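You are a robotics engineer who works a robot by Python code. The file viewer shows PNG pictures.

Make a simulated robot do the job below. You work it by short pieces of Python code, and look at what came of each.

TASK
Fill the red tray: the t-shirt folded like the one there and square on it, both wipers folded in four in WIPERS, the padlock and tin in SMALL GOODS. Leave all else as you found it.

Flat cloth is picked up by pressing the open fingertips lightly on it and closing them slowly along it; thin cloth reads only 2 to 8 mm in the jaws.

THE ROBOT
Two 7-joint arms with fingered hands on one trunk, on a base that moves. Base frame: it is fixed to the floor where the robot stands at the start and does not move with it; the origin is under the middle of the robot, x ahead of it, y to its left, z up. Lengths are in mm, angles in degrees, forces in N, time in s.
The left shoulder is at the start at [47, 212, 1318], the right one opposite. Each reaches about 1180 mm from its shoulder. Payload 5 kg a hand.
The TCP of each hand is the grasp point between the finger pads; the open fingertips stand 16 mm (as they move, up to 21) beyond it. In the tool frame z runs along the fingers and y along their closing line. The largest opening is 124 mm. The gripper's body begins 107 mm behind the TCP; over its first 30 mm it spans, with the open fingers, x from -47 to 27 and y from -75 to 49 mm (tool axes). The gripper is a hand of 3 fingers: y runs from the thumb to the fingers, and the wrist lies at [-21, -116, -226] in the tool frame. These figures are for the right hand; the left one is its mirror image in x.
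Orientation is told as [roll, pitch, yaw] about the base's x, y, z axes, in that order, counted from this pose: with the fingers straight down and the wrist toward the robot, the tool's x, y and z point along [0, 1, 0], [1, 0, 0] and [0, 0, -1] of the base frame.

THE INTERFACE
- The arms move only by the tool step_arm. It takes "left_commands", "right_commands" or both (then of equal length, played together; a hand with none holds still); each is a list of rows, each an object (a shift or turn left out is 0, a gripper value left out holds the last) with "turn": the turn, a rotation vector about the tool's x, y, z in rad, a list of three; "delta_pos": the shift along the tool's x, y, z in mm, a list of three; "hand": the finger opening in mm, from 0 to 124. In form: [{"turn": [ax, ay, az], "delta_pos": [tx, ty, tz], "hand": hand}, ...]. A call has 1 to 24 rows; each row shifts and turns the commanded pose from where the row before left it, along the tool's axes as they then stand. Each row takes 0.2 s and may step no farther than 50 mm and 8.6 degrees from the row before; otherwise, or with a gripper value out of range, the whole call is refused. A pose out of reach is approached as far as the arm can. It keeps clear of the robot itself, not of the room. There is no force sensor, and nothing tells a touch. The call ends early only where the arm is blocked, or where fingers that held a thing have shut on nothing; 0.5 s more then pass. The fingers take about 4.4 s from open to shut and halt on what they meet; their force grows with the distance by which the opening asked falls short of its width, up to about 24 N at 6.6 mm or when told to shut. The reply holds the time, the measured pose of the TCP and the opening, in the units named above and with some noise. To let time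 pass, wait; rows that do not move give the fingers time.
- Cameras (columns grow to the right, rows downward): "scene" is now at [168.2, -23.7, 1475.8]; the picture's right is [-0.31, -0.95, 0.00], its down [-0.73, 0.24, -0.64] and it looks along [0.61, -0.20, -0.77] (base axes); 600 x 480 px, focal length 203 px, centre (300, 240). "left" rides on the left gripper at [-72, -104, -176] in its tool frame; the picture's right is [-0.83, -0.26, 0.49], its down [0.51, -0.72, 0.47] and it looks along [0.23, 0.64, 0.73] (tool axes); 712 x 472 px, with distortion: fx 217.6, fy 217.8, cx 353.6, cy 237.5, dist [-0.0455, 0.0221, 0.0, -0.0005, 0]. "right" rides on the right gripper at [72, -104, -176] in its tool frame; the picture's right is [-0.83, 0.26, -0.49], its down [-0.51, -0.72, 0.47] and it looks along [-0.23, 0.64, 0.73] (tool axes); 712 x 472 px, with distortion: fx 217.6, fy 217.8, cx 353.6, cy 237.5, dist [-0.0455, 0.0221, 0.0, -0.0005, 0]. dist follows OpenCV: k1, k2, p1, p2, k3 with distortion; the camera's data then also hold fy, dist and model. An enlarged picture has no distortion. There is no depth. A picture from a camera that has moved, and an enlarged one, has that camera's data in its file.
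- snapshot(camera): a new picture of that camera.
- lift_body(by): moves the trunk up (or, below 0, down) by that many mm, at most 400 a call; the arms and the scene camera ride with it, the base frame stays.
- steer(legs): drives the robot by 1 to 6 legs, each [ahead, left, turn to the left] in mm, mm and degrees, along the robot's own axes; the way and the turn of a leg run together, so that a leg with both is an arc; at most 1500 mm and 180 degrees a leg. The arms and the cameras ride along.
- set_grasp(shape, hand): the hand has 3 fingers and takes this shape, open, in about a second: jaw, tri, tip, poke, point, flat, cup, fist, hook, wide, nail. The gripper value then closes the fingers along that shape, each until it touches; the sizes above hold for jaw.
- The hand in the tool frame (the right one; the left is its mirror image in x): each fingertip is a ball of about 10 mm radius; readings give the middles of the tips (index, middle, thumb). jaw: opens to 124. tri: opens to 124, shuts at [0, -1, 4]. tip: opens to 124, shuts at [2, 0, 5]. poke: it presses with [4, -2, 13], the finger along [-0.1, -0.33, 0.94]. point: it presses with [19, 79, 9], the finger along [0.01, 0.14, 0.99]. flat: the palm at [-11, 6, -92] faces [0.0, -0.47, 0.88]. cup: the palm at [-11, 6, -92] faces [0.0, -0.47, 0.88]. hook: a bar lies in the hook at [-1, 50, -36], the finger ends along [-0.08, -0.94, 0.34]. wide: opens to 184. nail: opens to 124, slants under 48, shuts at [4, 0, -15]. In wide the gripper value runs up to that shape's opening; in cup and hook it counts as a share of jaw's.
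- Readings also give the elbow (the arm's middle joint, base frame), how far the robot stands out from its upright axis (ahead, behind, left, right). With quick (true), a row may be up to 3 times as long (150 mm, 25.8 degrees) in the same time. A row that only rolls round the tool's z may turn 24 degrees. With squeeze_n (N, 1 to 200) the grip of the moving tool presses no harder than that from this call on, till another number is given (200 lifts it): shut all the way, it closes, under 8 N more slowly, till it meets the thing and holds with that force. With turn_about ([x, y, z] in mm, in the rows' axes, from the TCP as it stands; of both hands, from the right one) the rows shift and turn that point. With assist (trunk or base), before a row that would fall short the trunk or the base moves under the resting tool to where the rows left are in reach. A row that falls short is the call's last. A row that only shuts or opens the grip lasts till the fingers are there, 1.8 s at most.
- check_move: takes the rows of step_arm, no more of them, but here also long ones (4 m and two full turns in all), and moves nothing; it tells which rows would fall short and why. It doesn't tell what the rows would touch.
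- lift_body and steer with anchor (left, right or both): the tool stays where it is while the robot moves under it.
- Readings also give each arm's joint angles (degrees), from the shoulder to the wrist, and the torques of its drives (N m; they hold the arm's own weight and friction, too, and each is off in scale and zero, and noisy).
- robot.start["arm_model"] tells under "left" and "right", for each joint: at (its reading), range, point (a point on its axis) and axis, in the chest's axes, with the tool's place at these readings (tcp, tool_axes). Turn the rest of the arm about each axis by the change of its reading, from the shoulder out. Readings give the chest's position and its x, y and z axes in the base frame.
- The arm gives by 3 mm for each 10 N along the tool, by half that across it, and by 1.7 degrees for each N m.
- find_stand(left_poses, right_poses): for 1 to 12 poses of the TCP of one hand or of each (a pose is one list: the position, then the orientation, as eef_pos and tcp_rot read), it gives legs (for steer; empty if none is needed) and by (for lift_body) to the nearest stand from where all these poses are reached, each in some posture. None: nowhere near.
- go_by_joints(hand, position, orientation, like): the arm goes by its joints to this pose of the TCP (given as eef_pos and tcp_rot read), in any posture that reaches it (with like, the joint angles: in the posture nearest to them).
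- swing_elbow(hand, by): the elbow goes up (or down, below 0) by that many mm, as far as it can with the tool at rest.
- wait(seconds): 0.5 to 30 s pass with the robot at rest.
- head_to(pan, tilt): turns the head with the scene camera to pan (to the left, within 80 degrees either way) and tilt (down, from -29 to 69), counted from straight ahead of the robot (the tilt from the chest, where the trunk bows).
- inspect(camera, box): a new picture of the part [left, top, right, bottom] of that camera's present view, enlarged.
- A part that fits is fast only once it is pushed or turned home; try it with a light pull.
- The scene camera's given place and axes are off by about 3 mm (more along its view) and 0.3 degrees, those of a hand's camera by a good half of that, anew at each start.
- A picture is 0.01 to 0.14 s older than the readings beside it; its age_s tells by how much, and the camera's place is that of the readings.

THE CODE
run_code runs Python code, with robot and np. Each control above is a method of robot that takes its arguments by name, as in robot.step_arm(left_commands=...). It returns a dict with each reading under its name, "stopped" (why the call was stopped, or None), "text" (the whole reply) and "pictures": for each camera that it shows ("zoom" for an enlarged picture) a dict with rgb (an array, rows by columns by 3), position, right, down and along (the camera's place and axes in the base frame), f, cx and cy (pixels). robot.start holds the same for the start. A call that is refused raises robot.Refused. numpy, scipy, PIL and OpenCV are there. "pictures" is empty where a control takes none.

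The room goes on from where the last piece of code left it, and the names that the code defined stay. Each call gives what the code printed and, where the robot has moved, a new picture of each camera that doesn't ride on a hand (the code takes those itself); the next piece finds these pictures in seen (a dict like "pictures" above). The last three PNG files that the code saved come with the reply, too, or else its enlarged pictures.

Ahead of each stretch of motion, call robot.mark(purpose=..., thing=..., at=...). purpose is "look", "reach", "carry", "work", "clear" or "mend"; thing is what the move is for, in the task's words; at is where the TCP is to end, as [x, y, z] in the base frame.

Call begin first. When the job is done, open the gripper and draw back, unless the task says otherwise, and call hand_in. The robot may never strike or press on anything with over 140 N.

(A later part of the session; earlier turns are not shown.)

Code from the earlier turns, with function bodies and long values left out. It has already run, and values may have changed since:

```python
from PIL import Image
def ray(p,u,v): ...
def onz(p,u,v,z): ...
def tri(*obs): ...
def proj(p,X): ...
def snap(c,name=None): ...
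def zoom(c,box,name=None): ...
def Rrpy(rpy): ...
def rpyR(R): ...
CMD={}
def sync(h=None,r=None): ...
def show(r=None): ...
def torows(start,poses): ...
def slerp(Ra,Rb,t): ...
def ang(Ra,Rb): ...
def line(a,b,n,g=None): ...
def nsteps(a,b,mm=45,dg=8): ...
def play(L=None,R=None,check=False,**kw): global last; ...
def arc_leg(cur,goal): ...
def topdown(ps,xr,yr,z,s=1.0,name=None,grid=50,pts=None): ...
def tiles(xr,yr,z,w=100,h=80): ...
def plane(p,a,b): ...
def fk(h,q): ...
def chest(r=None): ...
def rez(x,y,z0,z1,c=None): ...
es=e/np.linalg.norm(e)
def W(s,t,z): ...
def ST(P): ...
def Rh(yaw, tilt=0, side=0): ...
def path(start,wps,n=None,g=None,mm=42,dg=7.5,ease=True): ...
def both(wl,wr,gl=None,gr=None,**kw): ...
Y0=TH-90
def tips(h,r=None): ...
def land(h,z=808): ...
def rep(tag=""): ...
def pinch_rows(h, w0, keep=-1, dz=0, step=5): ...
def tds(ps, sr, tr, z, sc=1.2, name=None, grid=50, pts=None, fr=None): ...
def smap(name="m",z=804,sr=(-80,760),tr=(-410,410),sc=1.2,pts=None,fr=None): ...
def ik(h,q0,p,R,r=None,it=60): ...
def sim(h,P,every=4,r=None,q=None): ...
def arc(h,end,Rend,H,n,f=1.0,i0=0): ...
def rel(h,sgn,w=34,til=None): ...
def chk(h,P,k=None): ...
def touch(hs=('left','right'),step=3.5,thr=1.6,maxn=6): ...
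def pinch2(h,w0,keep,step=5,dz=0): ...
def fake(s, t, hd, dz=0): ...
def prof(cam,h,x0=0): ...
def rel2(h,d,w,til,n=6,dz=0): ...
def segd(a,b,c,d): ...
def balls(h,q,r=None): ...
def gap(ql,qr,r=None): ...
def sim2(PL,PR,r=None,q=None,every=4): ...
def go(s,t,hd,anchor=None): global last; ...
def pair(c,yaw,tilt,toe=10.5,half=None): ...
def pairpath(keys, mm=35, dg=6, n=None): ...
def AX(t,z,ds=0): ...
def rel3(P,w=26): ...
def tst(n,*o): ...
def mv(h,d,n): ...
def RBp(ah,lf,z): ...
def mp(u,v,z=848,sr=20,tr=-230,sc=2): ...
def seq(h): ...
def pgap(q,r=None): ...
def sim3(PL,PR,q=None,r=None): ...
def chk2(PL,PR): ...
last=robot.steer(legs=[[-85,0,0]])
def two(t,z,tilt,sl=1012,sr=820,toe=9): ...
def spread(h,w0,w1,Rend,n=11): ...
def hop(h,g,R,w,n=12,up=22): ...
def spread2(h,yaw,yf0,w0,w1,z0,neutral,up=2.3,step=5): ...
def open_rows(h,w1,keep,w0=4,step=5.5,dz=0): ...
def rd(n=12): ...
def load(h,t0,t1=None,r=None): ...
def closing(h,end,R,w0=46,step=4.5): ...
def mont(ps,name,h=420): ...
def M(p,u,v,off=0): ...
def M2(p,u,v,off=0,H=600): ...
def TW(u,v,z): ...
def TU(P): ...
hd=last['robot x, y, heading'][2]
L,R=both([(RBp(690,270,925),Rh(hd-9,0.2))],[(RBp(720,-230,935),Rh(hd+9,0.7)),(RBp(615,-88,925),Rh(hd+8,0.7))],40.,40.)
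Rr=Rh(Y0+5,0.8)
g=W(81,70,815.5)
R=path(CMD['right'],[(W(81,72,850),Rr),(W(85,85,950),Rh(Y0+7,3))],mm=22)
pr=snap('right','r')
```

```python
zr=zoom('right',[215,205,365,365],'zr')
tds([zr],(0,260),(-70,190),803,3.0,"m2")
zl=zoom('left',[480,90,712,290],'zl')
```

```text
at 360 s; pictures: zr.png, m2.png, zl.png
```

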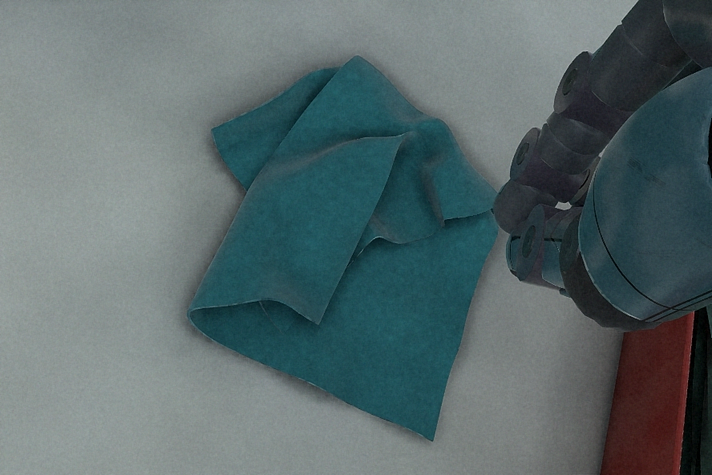

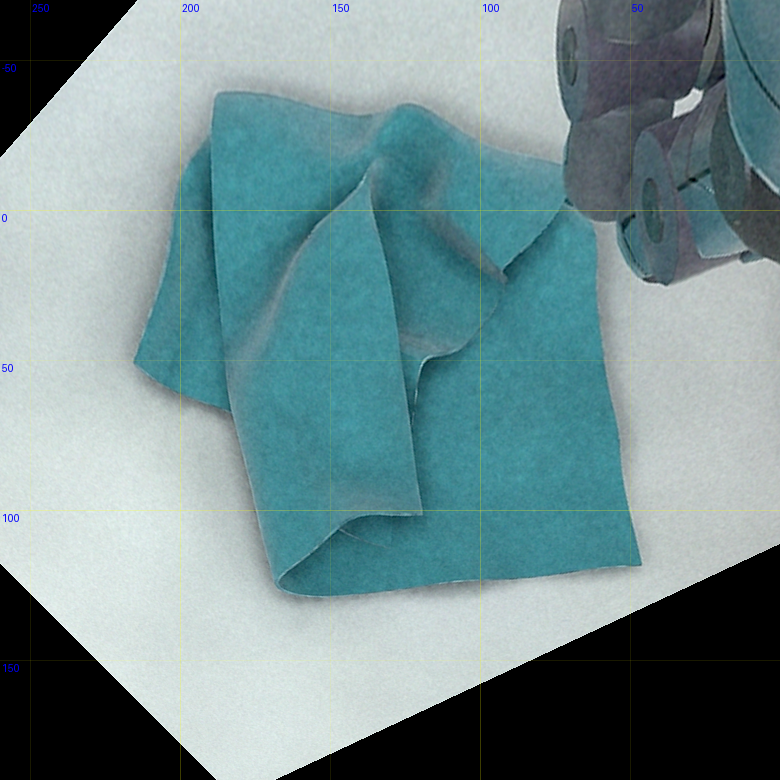

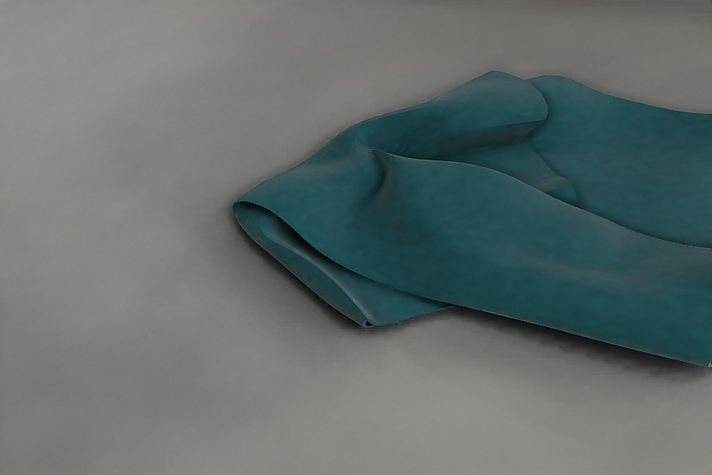

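```python
Rr=Rh(Y0+9,2.6);g=W(77,78,816.5)
robot.mark(purpose="mend",thing="blue wiper",at=list(g))
R=path(CMD['right'],[(g+[0,0,35],Rr),(g+[0,0,10],Rr)],n=9,mm=20,g=46.)
play(None,R);t0=last['right_joint torques'];rep()
play(None,line(CMD['right'],(g,Rr),2));rep();load('right',t0)
print(last['right_fingertips'])
zr=zoom('right',[240,190,420,380],'zr')
```

```text
left cmd [1723.8  130.6  924.5] err [-0.1  0.1  0.4] rot [ 0.  -0.1 -0. ] w 38.1 tipz [4.7 4.9 4.3] tq [31.41, 7.99, 17.2, 13.41, -0.1, 0.72, 0.61]
 right cmd [1351.79  176.4   826.5 ] err [0.01 0.3  0.1 ] rot [ 0.3   0.1  -0.15] w 46.2 tipz [5.3 5.2 4.4] tq [31.0, 12.58, 13.93, 18.07, -0.64, 1.31, 0.1]
 left cmd [1723.8  130.6  924.5] err [-0.1  0.7  0.3] rot [ 0.  -0.1 -0. ] w 38.1 tipz [4.7 4.9 4.3] tq [31.41, 7.62, 17.27, 13.8, -0.16, 0.75, 0.67]
 right cmd [1351.79  176.4   816.5 ] err [-0.39  0.7   2.9 ] rot [ 0.3   0.3  -0.15] w 46.6 tipz [5.3 5.2 3.8] tq [27.88, 12.74, 11.61, 14.19, -0.29, 0.63, -0.01]
right Fup 7.7 Mx -0.20 My 0.06 Fy -1.8  y0 27 x0 7 res [ 0.55 -0.63  0.05 -0.37  0.    0.   -0.  ]
[[8.9, 33.5, 5.3], [-16.3, 32.3, 5.2], [0.9, -34.4, 3.8]]
at 364 s; pictures: scene, zr.png
```

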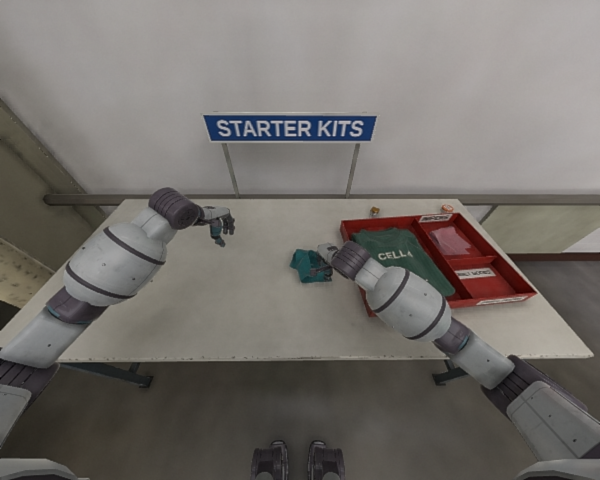

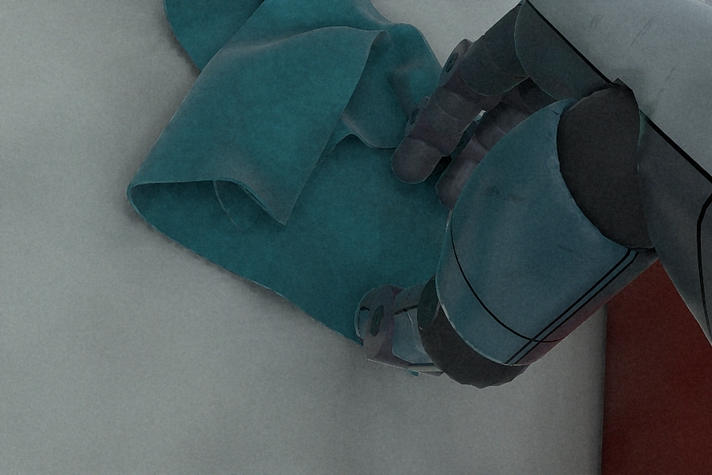

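```python
play(None,line(CMD['right'],(W(77,78,815.2),Rh(Y0+9,4.6)),2));rep();load('right',t0)
print(last['right_fingertips'])
zr=zoom('right',[240,190,420,380],'zr')
```

```text
left cmd [1723.8  130.6  924.5] err [-0.3  1.   0.4] rot [ 0.  -0.1 -0. ] w 38.1 tipz [4.7 4.9 4.3] tq [31.23, 7.87, 17.57, 14.17, -0.13, 0.71, 0.59]
 right cmd [1351.79  176.4   815.2 ] err [0.31 0.8  5.3 ] rot [-0.1   0.4  -0.15] w 47.0 tipz [5.3 5.2 3.8] tq [26.07, 14.65, 10.07, 12.85, -0.42, 0.56, 0.02]
right Fup 12.5 Mx 0.43 My 0.04 Fy -2.2  y0 -35 x0 3 res [ 0.63  0.89 -0.26 -0.06 -0.06 -0.06  0.08]
[[8.9, 33.5, 5.3], [-16.3, 32.3, 5.2], [0.9, -34.4, 3.8]]
at 364 s; pictures: scene, zr.png
```

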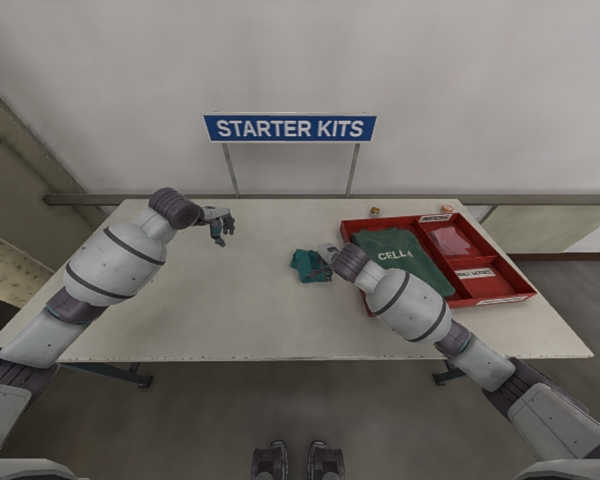

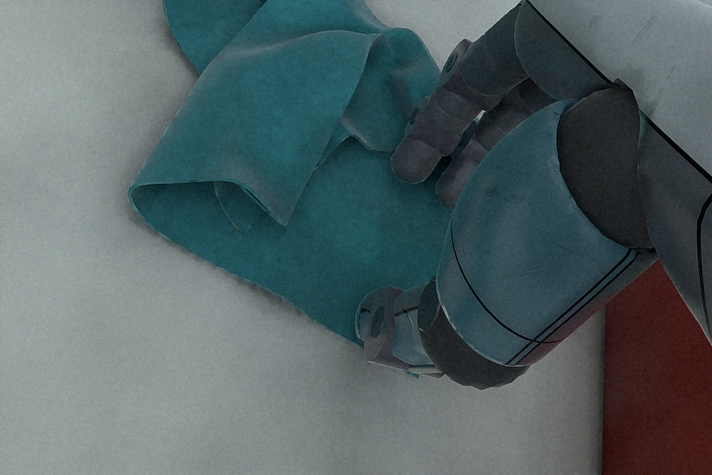

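```python
play(None,[(W(77,78,816.2),Rh(Y0+9,3.2),None)])
R=pinch2('right',46,+1,5,0.3)
R=[(p,Rh(Y0+9,3.2+0.8*min(1,i/7)),g_) for i,(p,_,g_) in enumerate(R)]
play(None,R);rep();load('right',t0)
print(last['right_fingertips'])
zr=zoom('right',[240,190,420,380],'zr');zb=zoom('scene',[275,230,350,290],'zb');zl=zoom('left',[512,90,712,290],'zl')
```

```text
left cmd [1723.8  130.6  924.5] err [-0.1  0.4  0.3] rot [ 0.  -0.1 -0. ] w 38.1 tipz [4.7 4.9 4.3] tq [30.76, 7.73, 17.25, 13.23, -0.12, 0.75, 0.57]
 right cmd [1356.87  153.97  816.5 ] err [-0.07 -0.07  2.4 ] rot [-0.1  -0.1  -0.15] w 5.2 tipz [5.4 2.7 0.2] tq [30.36, 12.37, 12.28, 16.18, -0.44, 0.55, -0.02]
right Fup 2.8 Mx -0.66 My 0.26 Fy -1.4  y0 233 x0 92 res [ 0.94 -0.77 -0.6  -0.04 -0.05 -0.04  0.05]
[[7.9, 12.7, 5.4], [-15.0, 7.4, 2.7], [1.7, -3.2, 0.2]]
at 368 s; pictures: scene, zr.png, zb.png, zl.png
```

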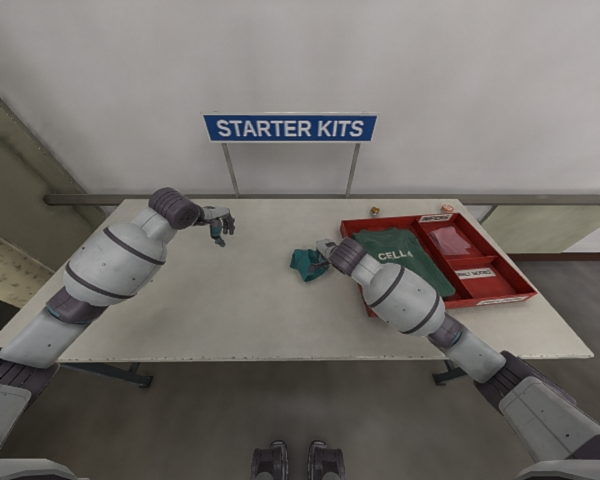

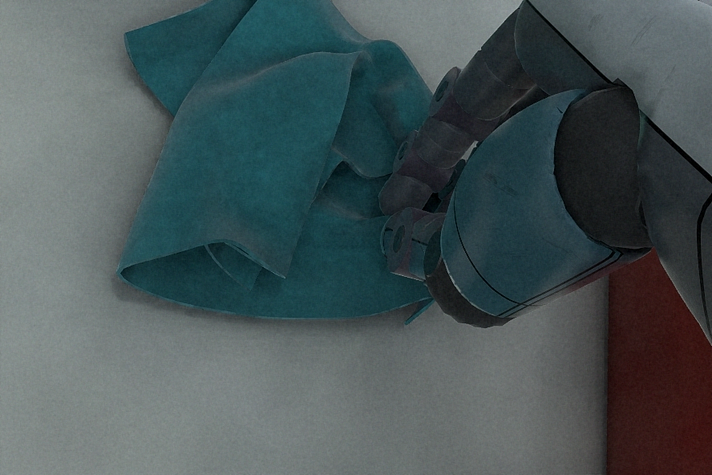

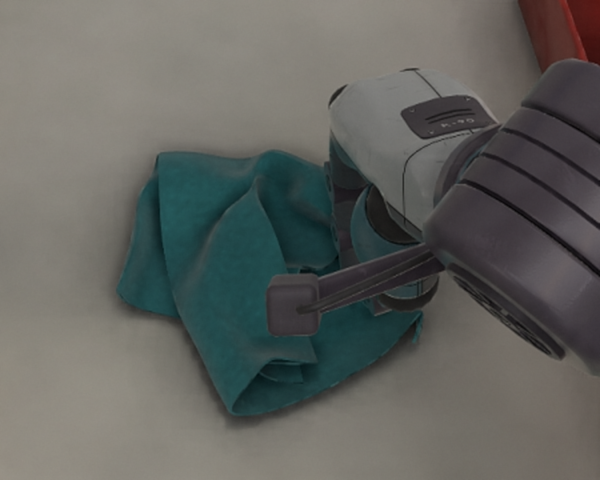

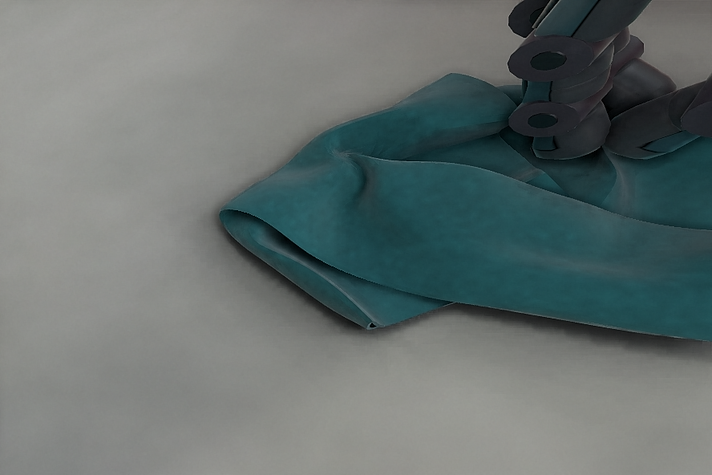

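```python
p0=CMD['right'][0]
R=path(CMD['right'],[(p0+[0,0,25]+es*3,Rh(Y0+9,3)),(W(92,60,885),Rh(Y0+9,3))],mm=13)
play(None,R);rep();print(last['right_fingertips'])
zr=zoom('right',[220,190,420,400],'zr');zb=zoom('scene',[275,225,350,285],'zb');zl=zoom('left',[492,40,712,290],'zl')
```

```text
left cmd [1723.8  130.6  924.5] err [-0.2  0.3  0.2] rot [ 0.  -0.1 -0. ] w 38.1 tipz [4.7 4.9 4.3] tq [31.22, 8.02, 16.92, 13.87, -0.06, 0.7, 0.59]
 right cmd [1367.94  159.42  885.  ] err [-0.34  0.18  1.3 ] rot [ 0.   -0.   -0.15] w 4.1 tipz [4.7 2.9 0.9] tq [35.36, 10.07, 13.53, 16.63, -0.66, 1.25, 0.1]
[[10.3, 13.5, 4.7], [-15.2, 8.6, 2.9], [2.7, -3.2, 0.9]]
at 370 s; pictures: scene, zr.png, zb.png, zl.png
```

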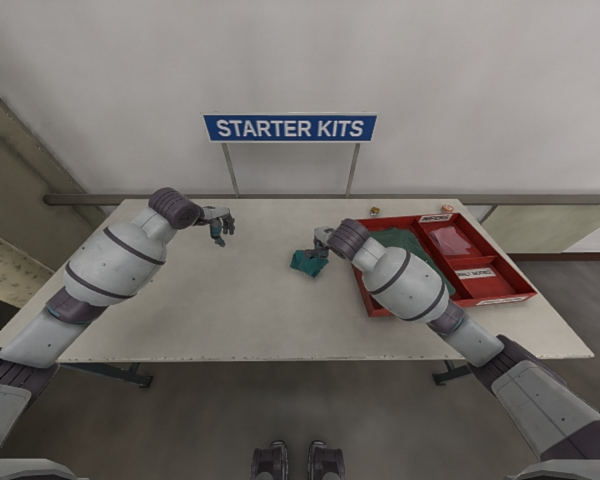

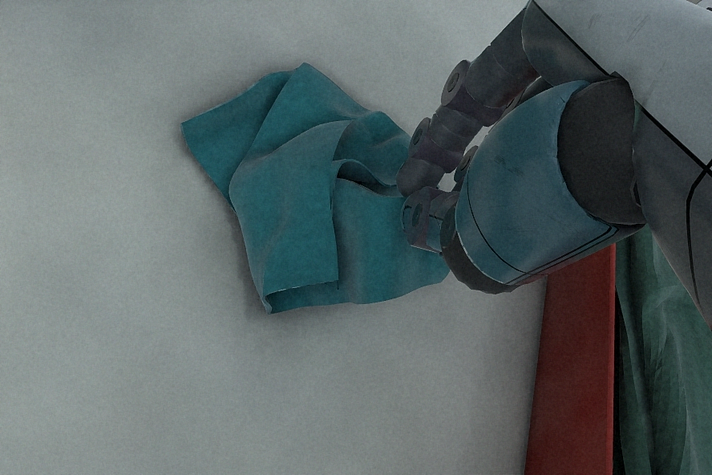

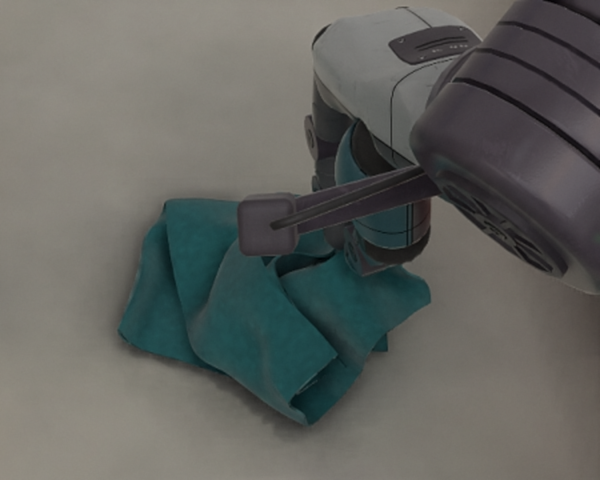

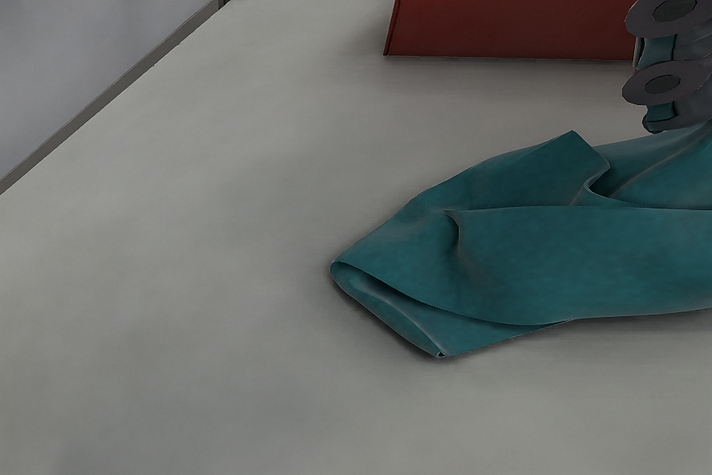

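```python
R=path(CMD['right'],[(W(115,60,950),Rh(Y0+9,5)),(W(130,60,1030),Rh(Y0+9,8))],mm=20)
play(None,R);rep();print(last['right_fingertips'])
zr=zoom('right',[220,220,420,420],'zr');zb=zoom('scene',[265,205,355,285],'zb');pl=snap('left','l')
```

```text
left cmd [1723.8  130.6  924.5] err [-0.3  0.4  0. ] rot [ 0.  -0.1 -0. ] w 38.1 tipz [4.7 4.9 4.3] tq [31.52, 8.07, 17.54, 13.67, -0.12, 0.77, 0.55]
 right cmd [1405.86  161.91 1030.  ] err [-0.16 -0.21  0.9 ] rot [-0.2   0.2  -0.05] w 4.1 tipz [4.1 2.9 0.9] tq [38.96, 5.01, 14.44, 12.87, -0.75, 1.21, 0.05]
[[10.1, 11.6, 4.1], [-15.2, 8.6, 2.9], [2.7, -3.2, 0.9]]
at 372 s; pictures: scene, zr.png, zb.png, l.png
```

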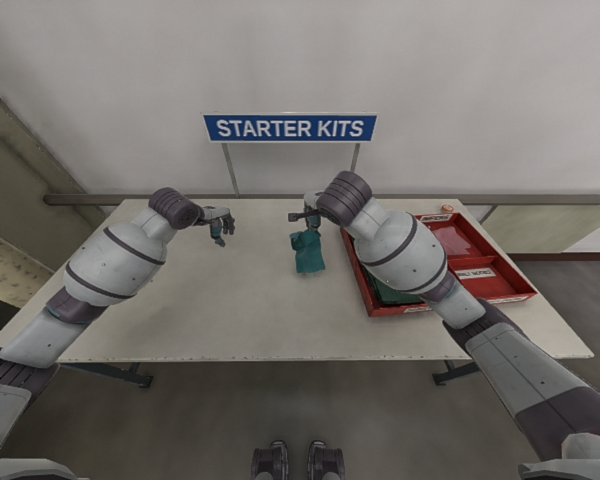

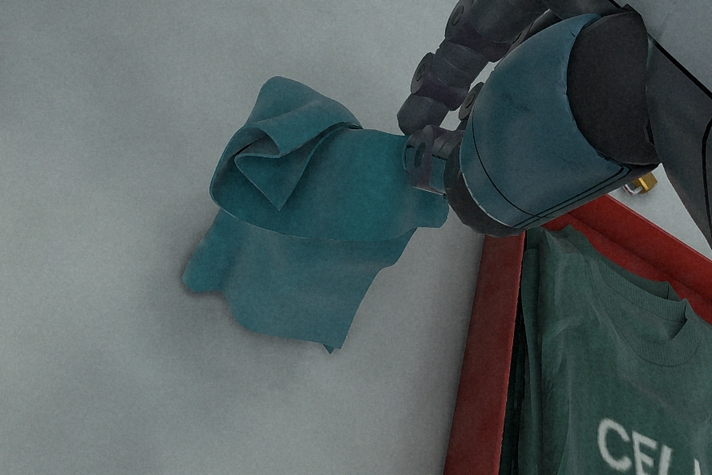

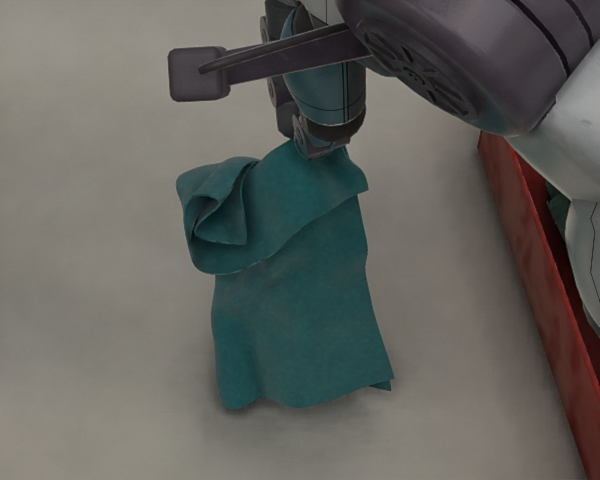

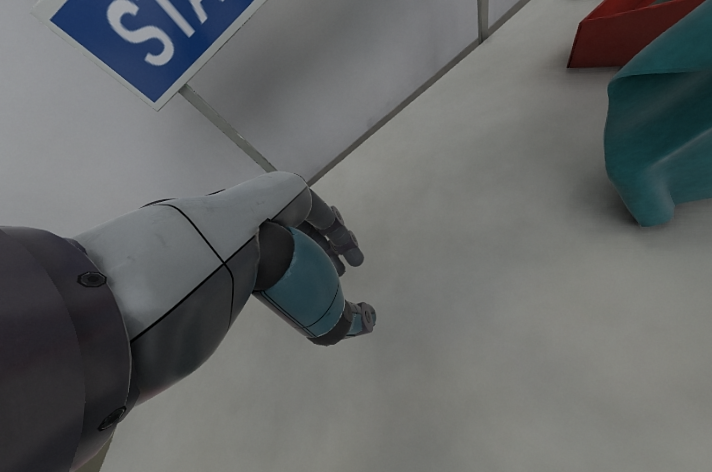

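```python
z1=zoom('scene',[282,222,332,282]);z2=zoom('right',[255,235,365,335]);mont([z1,z2],'m1',640)
print(z1['rgb'].shape,z2['rgb'].shape)
tst("corner",(zr,280,210),(zb,245,244))
tst("BL",(zr,442,226),(zb,368,190))
tst("bot R",(zr,340,350),(zb,394,377))
tst("bot L",(zr,187,290),(zb,228,409))
zl=zoom('left',[562,0,712,240],'zl')
```

```text
(480, 600, 3) (475, 712, 3)
corner [166.97  89.46] z 967.9 [2.4, 2.4]
BL [99.05 62.25] z 985.8 [3.7, 3.7]
bot R [69.19 75.71] z 820.4 [3.6, 3.6]
bot L [176.26  86.89] z 797.4 [3.7, 3.7]
at 372 s; pictures: m1.png, zl.png
```

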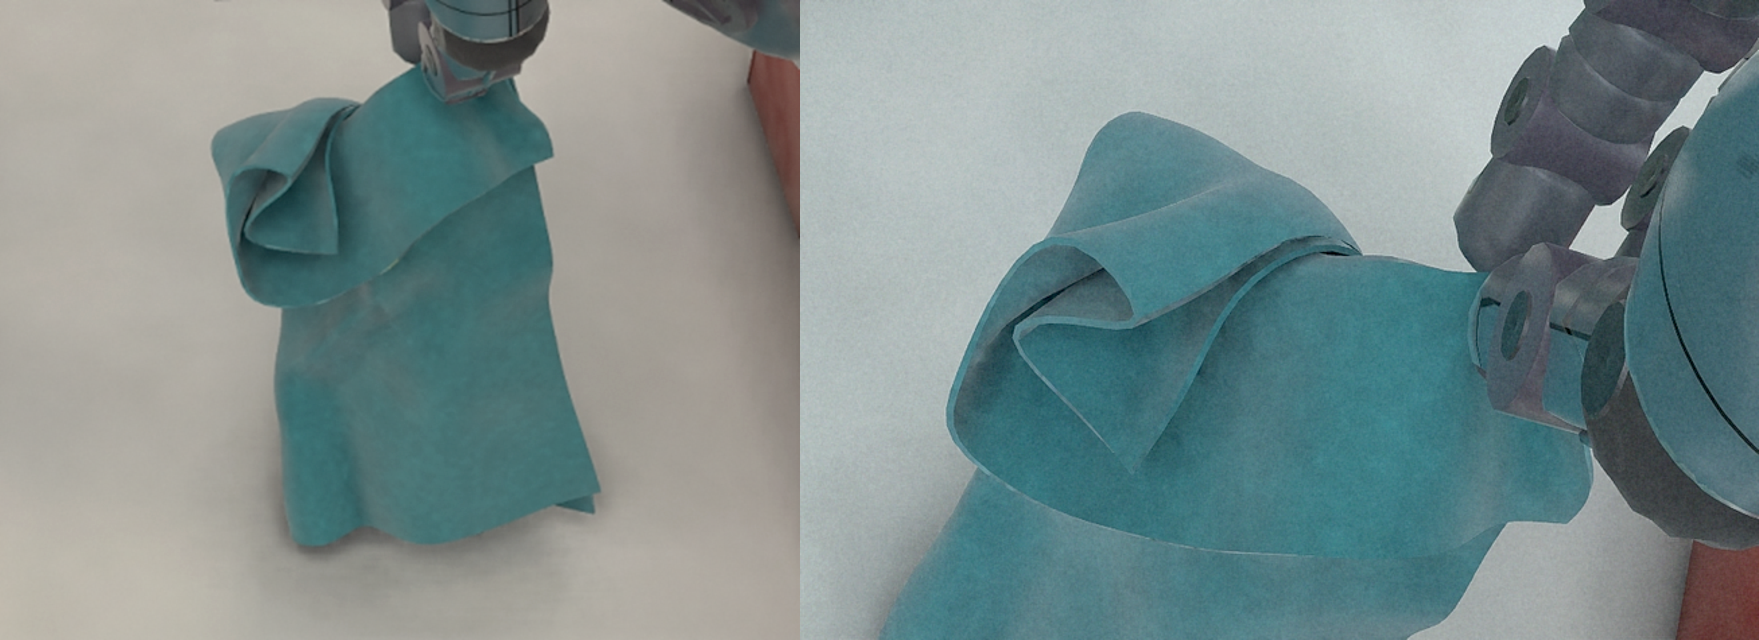

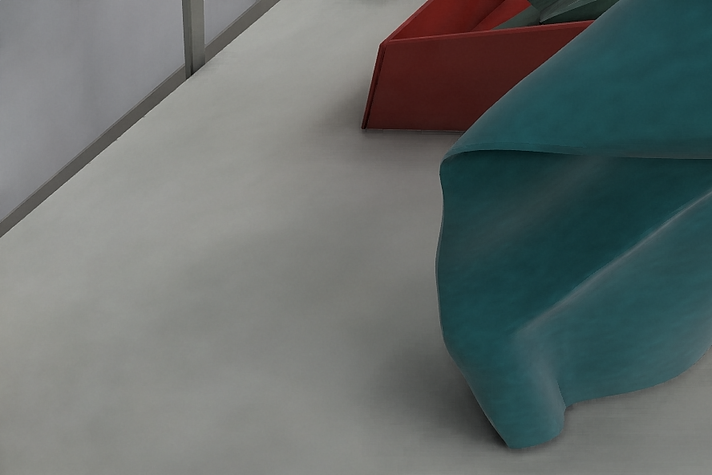

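```python
Rt=Rh(Y0+9,10)
wr=[(W(135,0,1068),Rt),(W(140,-125,1062),Rt),(W(145,-110,1015),Rt),(W(150,-45,965),Rt),(W(155,30,922),Rt),(W(158,110,892),Rt)]
R=path(CMD['right'],wr,mm=28);print(len(R));chk('right',R)
robot.mark(purpose="mend",thing="blue wiper",at=list(W(158,130,826)))
play(None,R);rep();print(last['right_fingertips'])
pr=snap('right','r');zb=zoom('scene',[255,200,355,290],'zb');pl=snap('left','l')
```

```text
19
every row is in reach
 left cmd [1723.8  130.6  924.5] err [-0.3  0.1  0. ] rot [ 0.  -0.1 -0. ] w 38.1 tipz [4.7 4.9 4.3] tq [31.82, 7.7, 16.76, 13.48, -0.21, 0.62, 0.66]
 right cmd [1430.53  213.63  892.  ] err [ 0.07 -0.63  0.3 ] rot [ 0.    0.2  -0.05] w 4.1 tipz [4.1 2.9 0.9] tq [29.71, 5.89, 12.13, 17.2, -0.91, 1.17, 0.12]
[[10.1, 11.6, 4.1], [-15.2, 8.6, 2.9], [2.7, -3.2, 0.9]]
at 377 s; pictures: scene, r.png, zb.png, l.png
```

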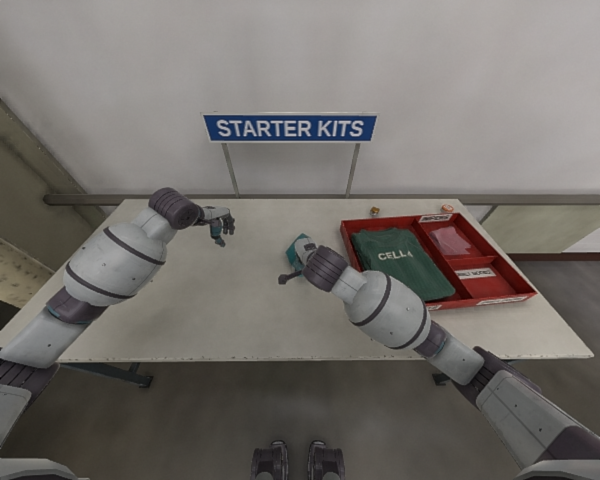

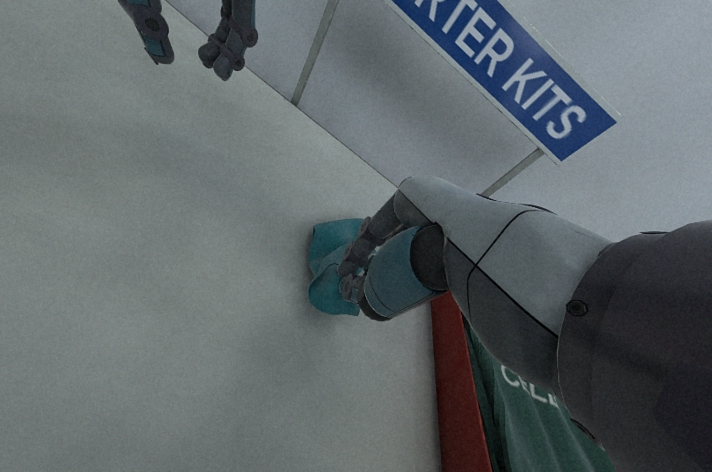

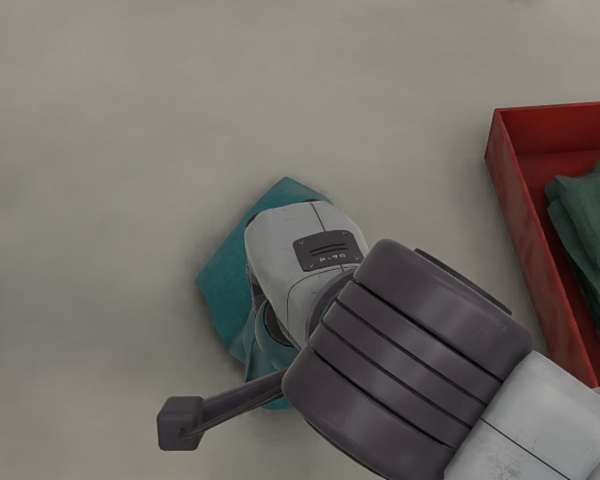

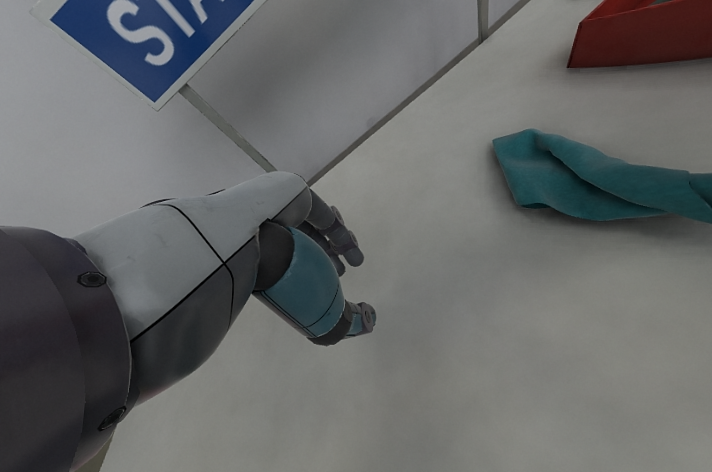

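```python
zl=zoom('left',[480,100,712,250]);zr=zoom('right',[285,205,405,330]);mont([zl],'m1',700);mont([zr],'m2',700)
```

```text
at 377 s; pictures: m1.png, m2.png
```

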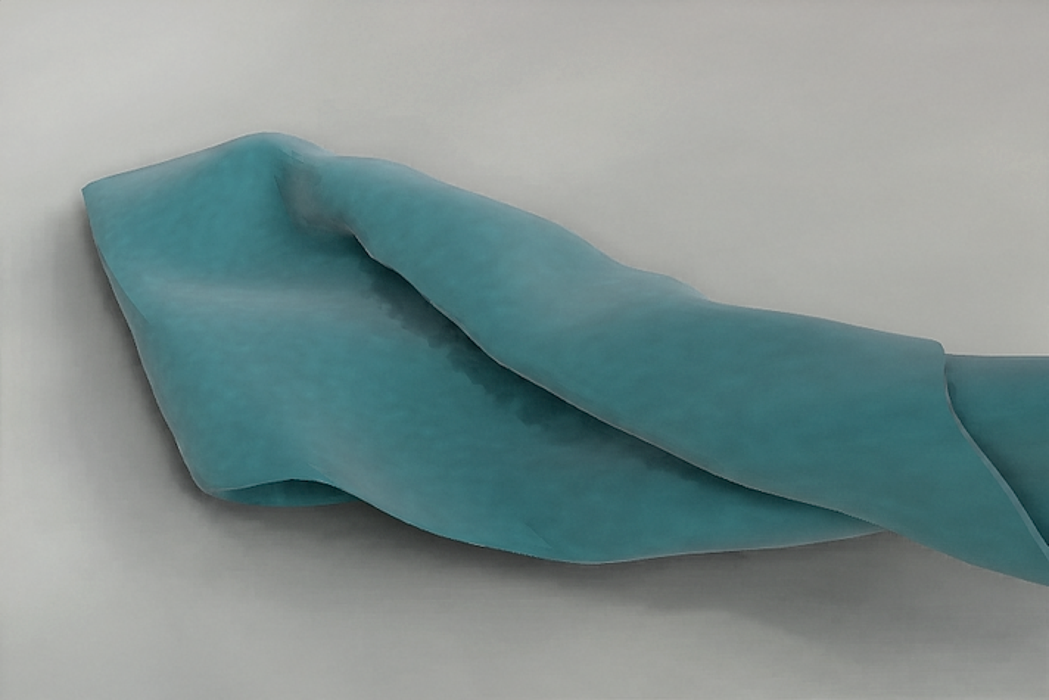

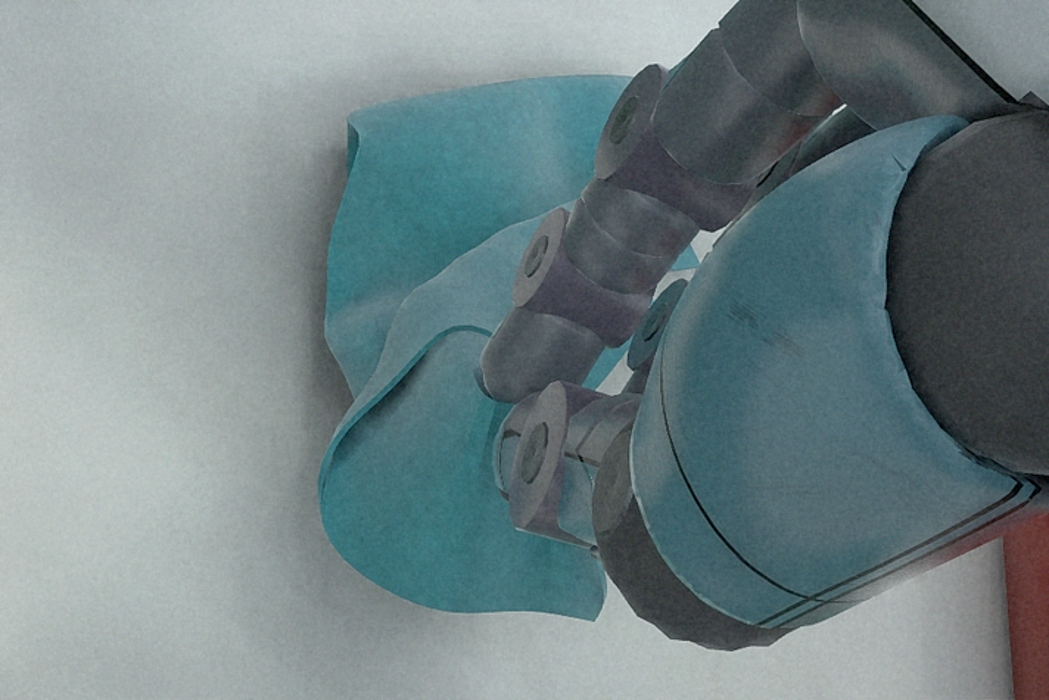

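```python
wr=[(W(145,122,872),Rh(Y0+12,8)),(W(112,130,848),Rh(Y0+15,5)),(W(80,132,832),Rh(Y0+18,3)),(W(68,130,824),Rh(Y0+18,2))]
R=path(CMD['right'],wr,mm=18);print(len(R))
play(None,R);rep()
zr=zoom('right',[170,170,420,420],'zr');pl=snap('left','l')
```

```text
8
 left cmd [1723.8  130.6  924.5] err [-0.2  0.3  0. ] rot [ 0.  -0.1 -0. ] w 38.1 tipz [4.7 4.9 4.3] tq [31.77, 7.98, 17.07, 13.78, -0.22, 0.63, 0.57]
 right cmd [1339.42  227.7   824.  ] err [-0.52  0.2   0.8 ] rot [0.1  0.   0.25] w 4.1 tipz [4.1 2.9 0.9] tq [27.53, 16.32, 13.69, 17.21, -0.67, 1.06, 0.12]
at 379 s; pictures: scene, zr.png, l.png
```

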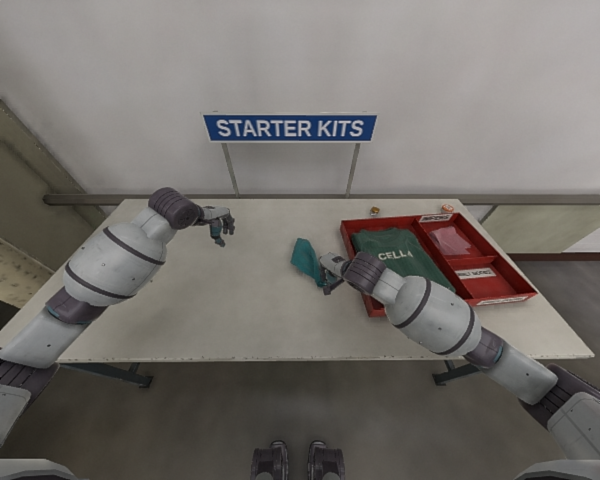

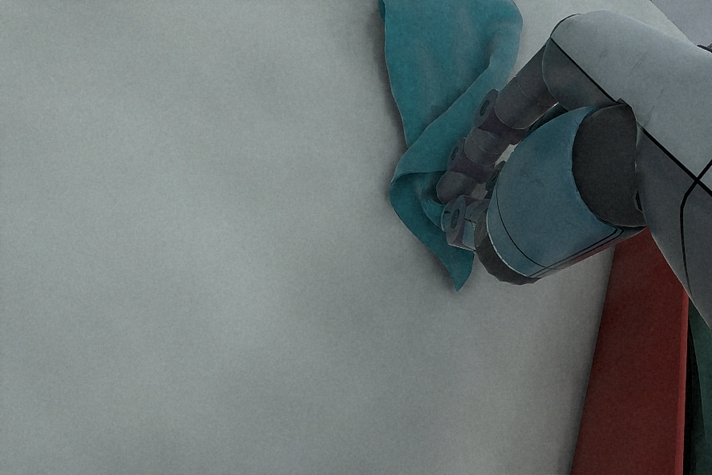

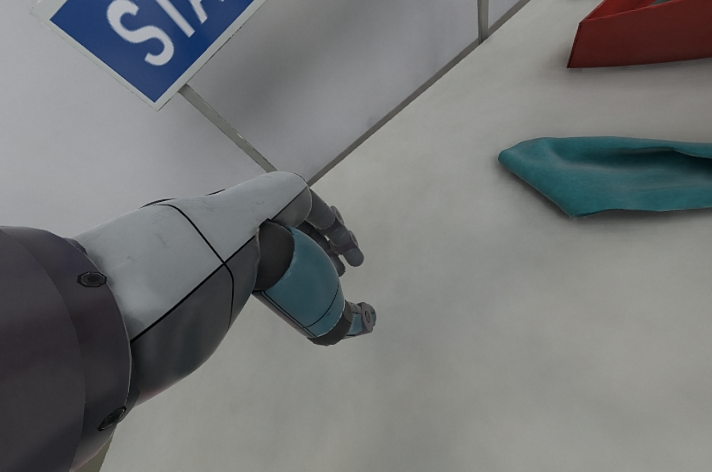

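```python
z1=zoom('scene',[280,232,350,300]);z2=zoom('right',[280,120,420,340]);z3=zoom('left',[490,100,712,250])
mont([z1],'m1',800);mont([z2],'m2',700);mont([z3],'m3',600)
```

```text
at 379 s; pictures: m1.png, m2.png, m3.png
```

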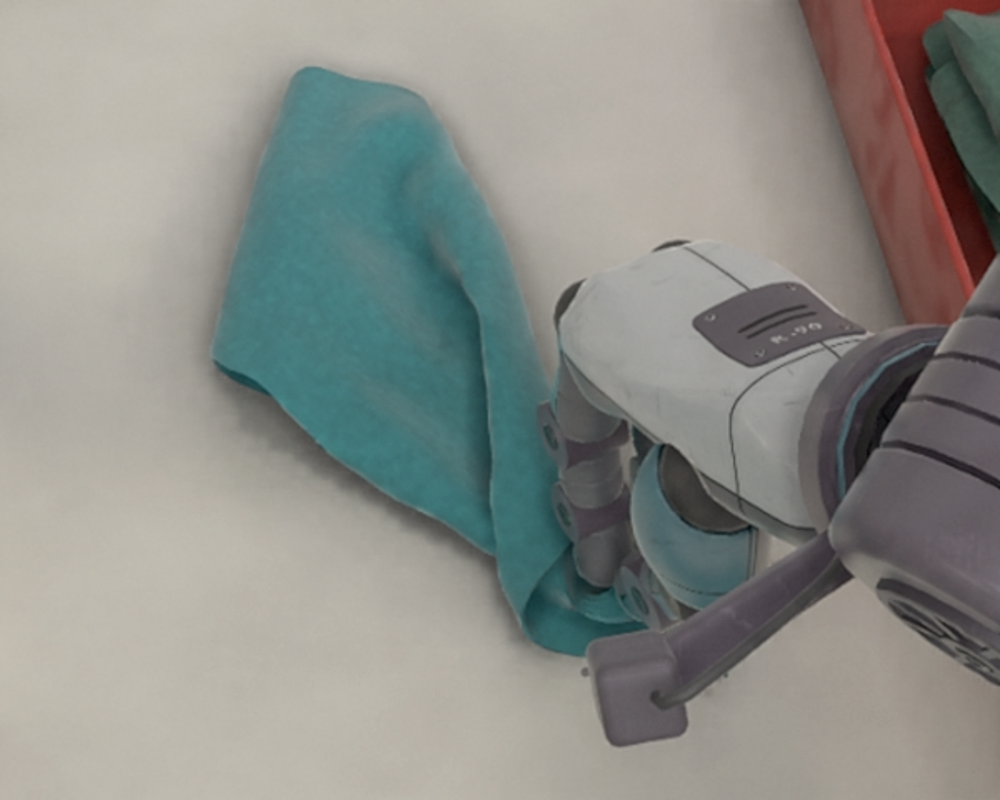

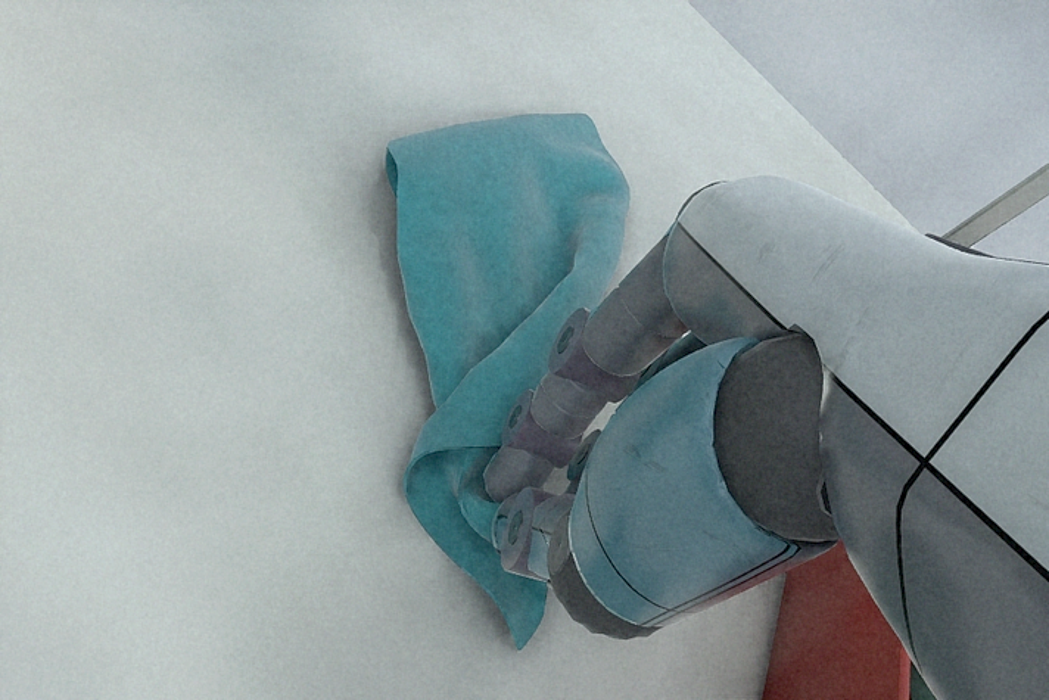

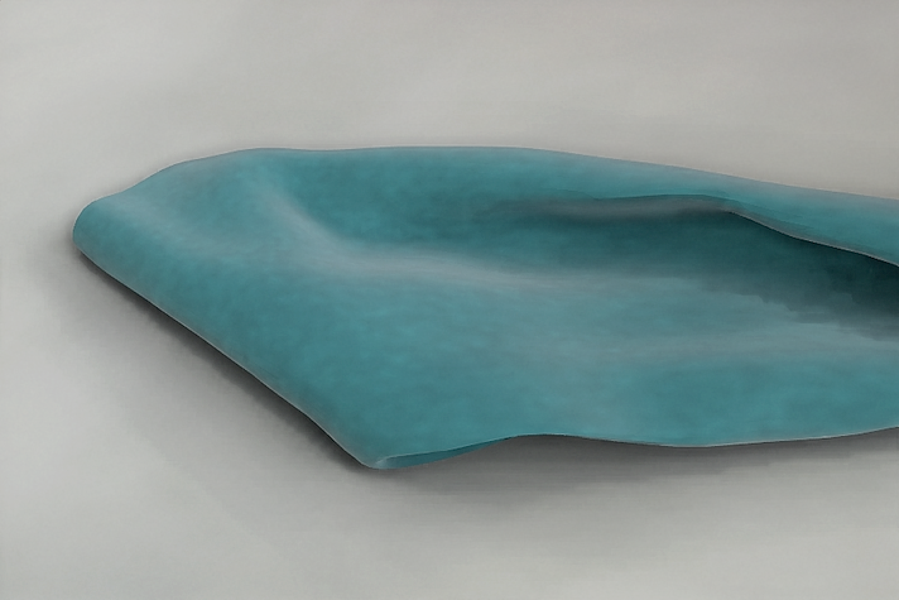

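```python
wr=[(W(95,100,900),Rh(Y0+14,5)),(W(135,10,1030),Rh(Y0+10,10)),(W(140,-70,1165),Rh(Y0+9,15))]
R=path(CMD['right'],wr,mm=32);print(len(R));chk('right',R)
robot.mark(purpose="mend",thing="blue wiper",at=list(wr[-1][0]))
play(None,R);rep()
ps=snap('scene');pr=snap('right','r');pl=snap('left','l');zb=zoom('scene',[255,160,365,260],'zb')
```

```text
14
every row is in reach
 left cmd [1723.8  130.6  924.5] err [-0.4  0.3  0. ] rot [ 0.  -0.1 -0. ] w 38.1 tipz [4.7 4.9 4.3] tq [31.09, 8.06, 17.19, 13.87, -0.1, 0.79, 0.58]
 right cmd [1424.33   32.84 1165.  ] err [-0.33 -0.84  0.4 ] rot [ 0.    0.1  -0.15] w 3.7 tipz [4.1 2.9 0.9] tq [48.95, 3.67, 15.33, 11.37, -0.94, 1.61, 0.15]
at 383 s; pictures: scene, r.png, l.png, zb.png
```

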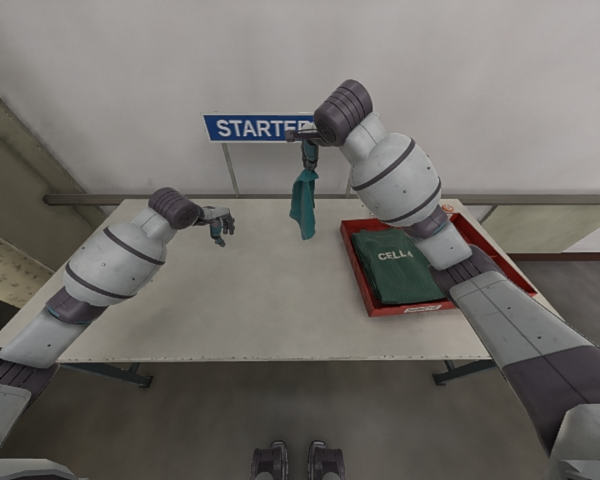

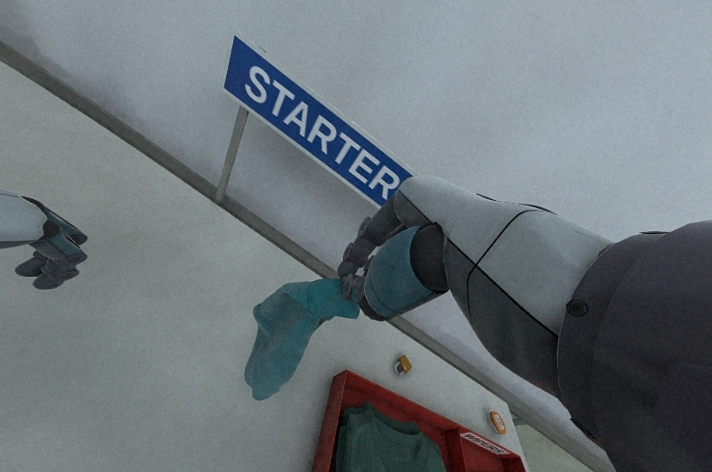

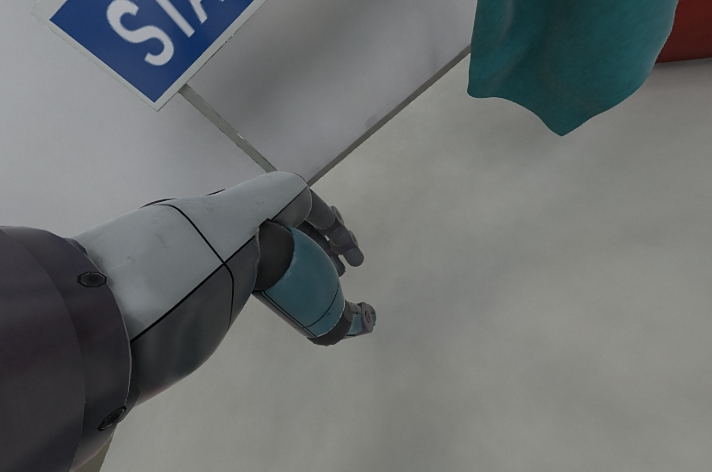

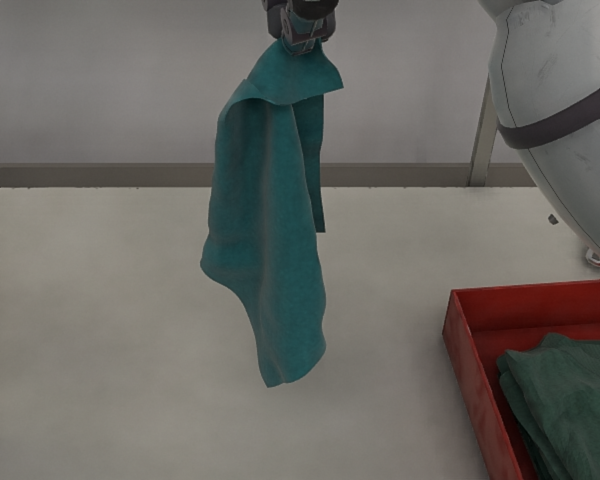

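```python
z1a=zoom('scene',[280,160,330,205]);z1b=zoom('scene',[280,198,330,243]);z2=zoom('right',[232,268,372,408]);z3=zoom('left',[450,0,700,150])
A=np.vstack([z1a['rgb'],z1b['rgb']]);Image.fromarray(np.clip(255*(A/255.)**0.65*1.2,0,255).astype(np.uint8)).save('m1.png');mont([z2],'m2',700);mont([z3],'m3',600)
```

```text
at 385 s; pictures: m1.png, m2.png, m3.png
```

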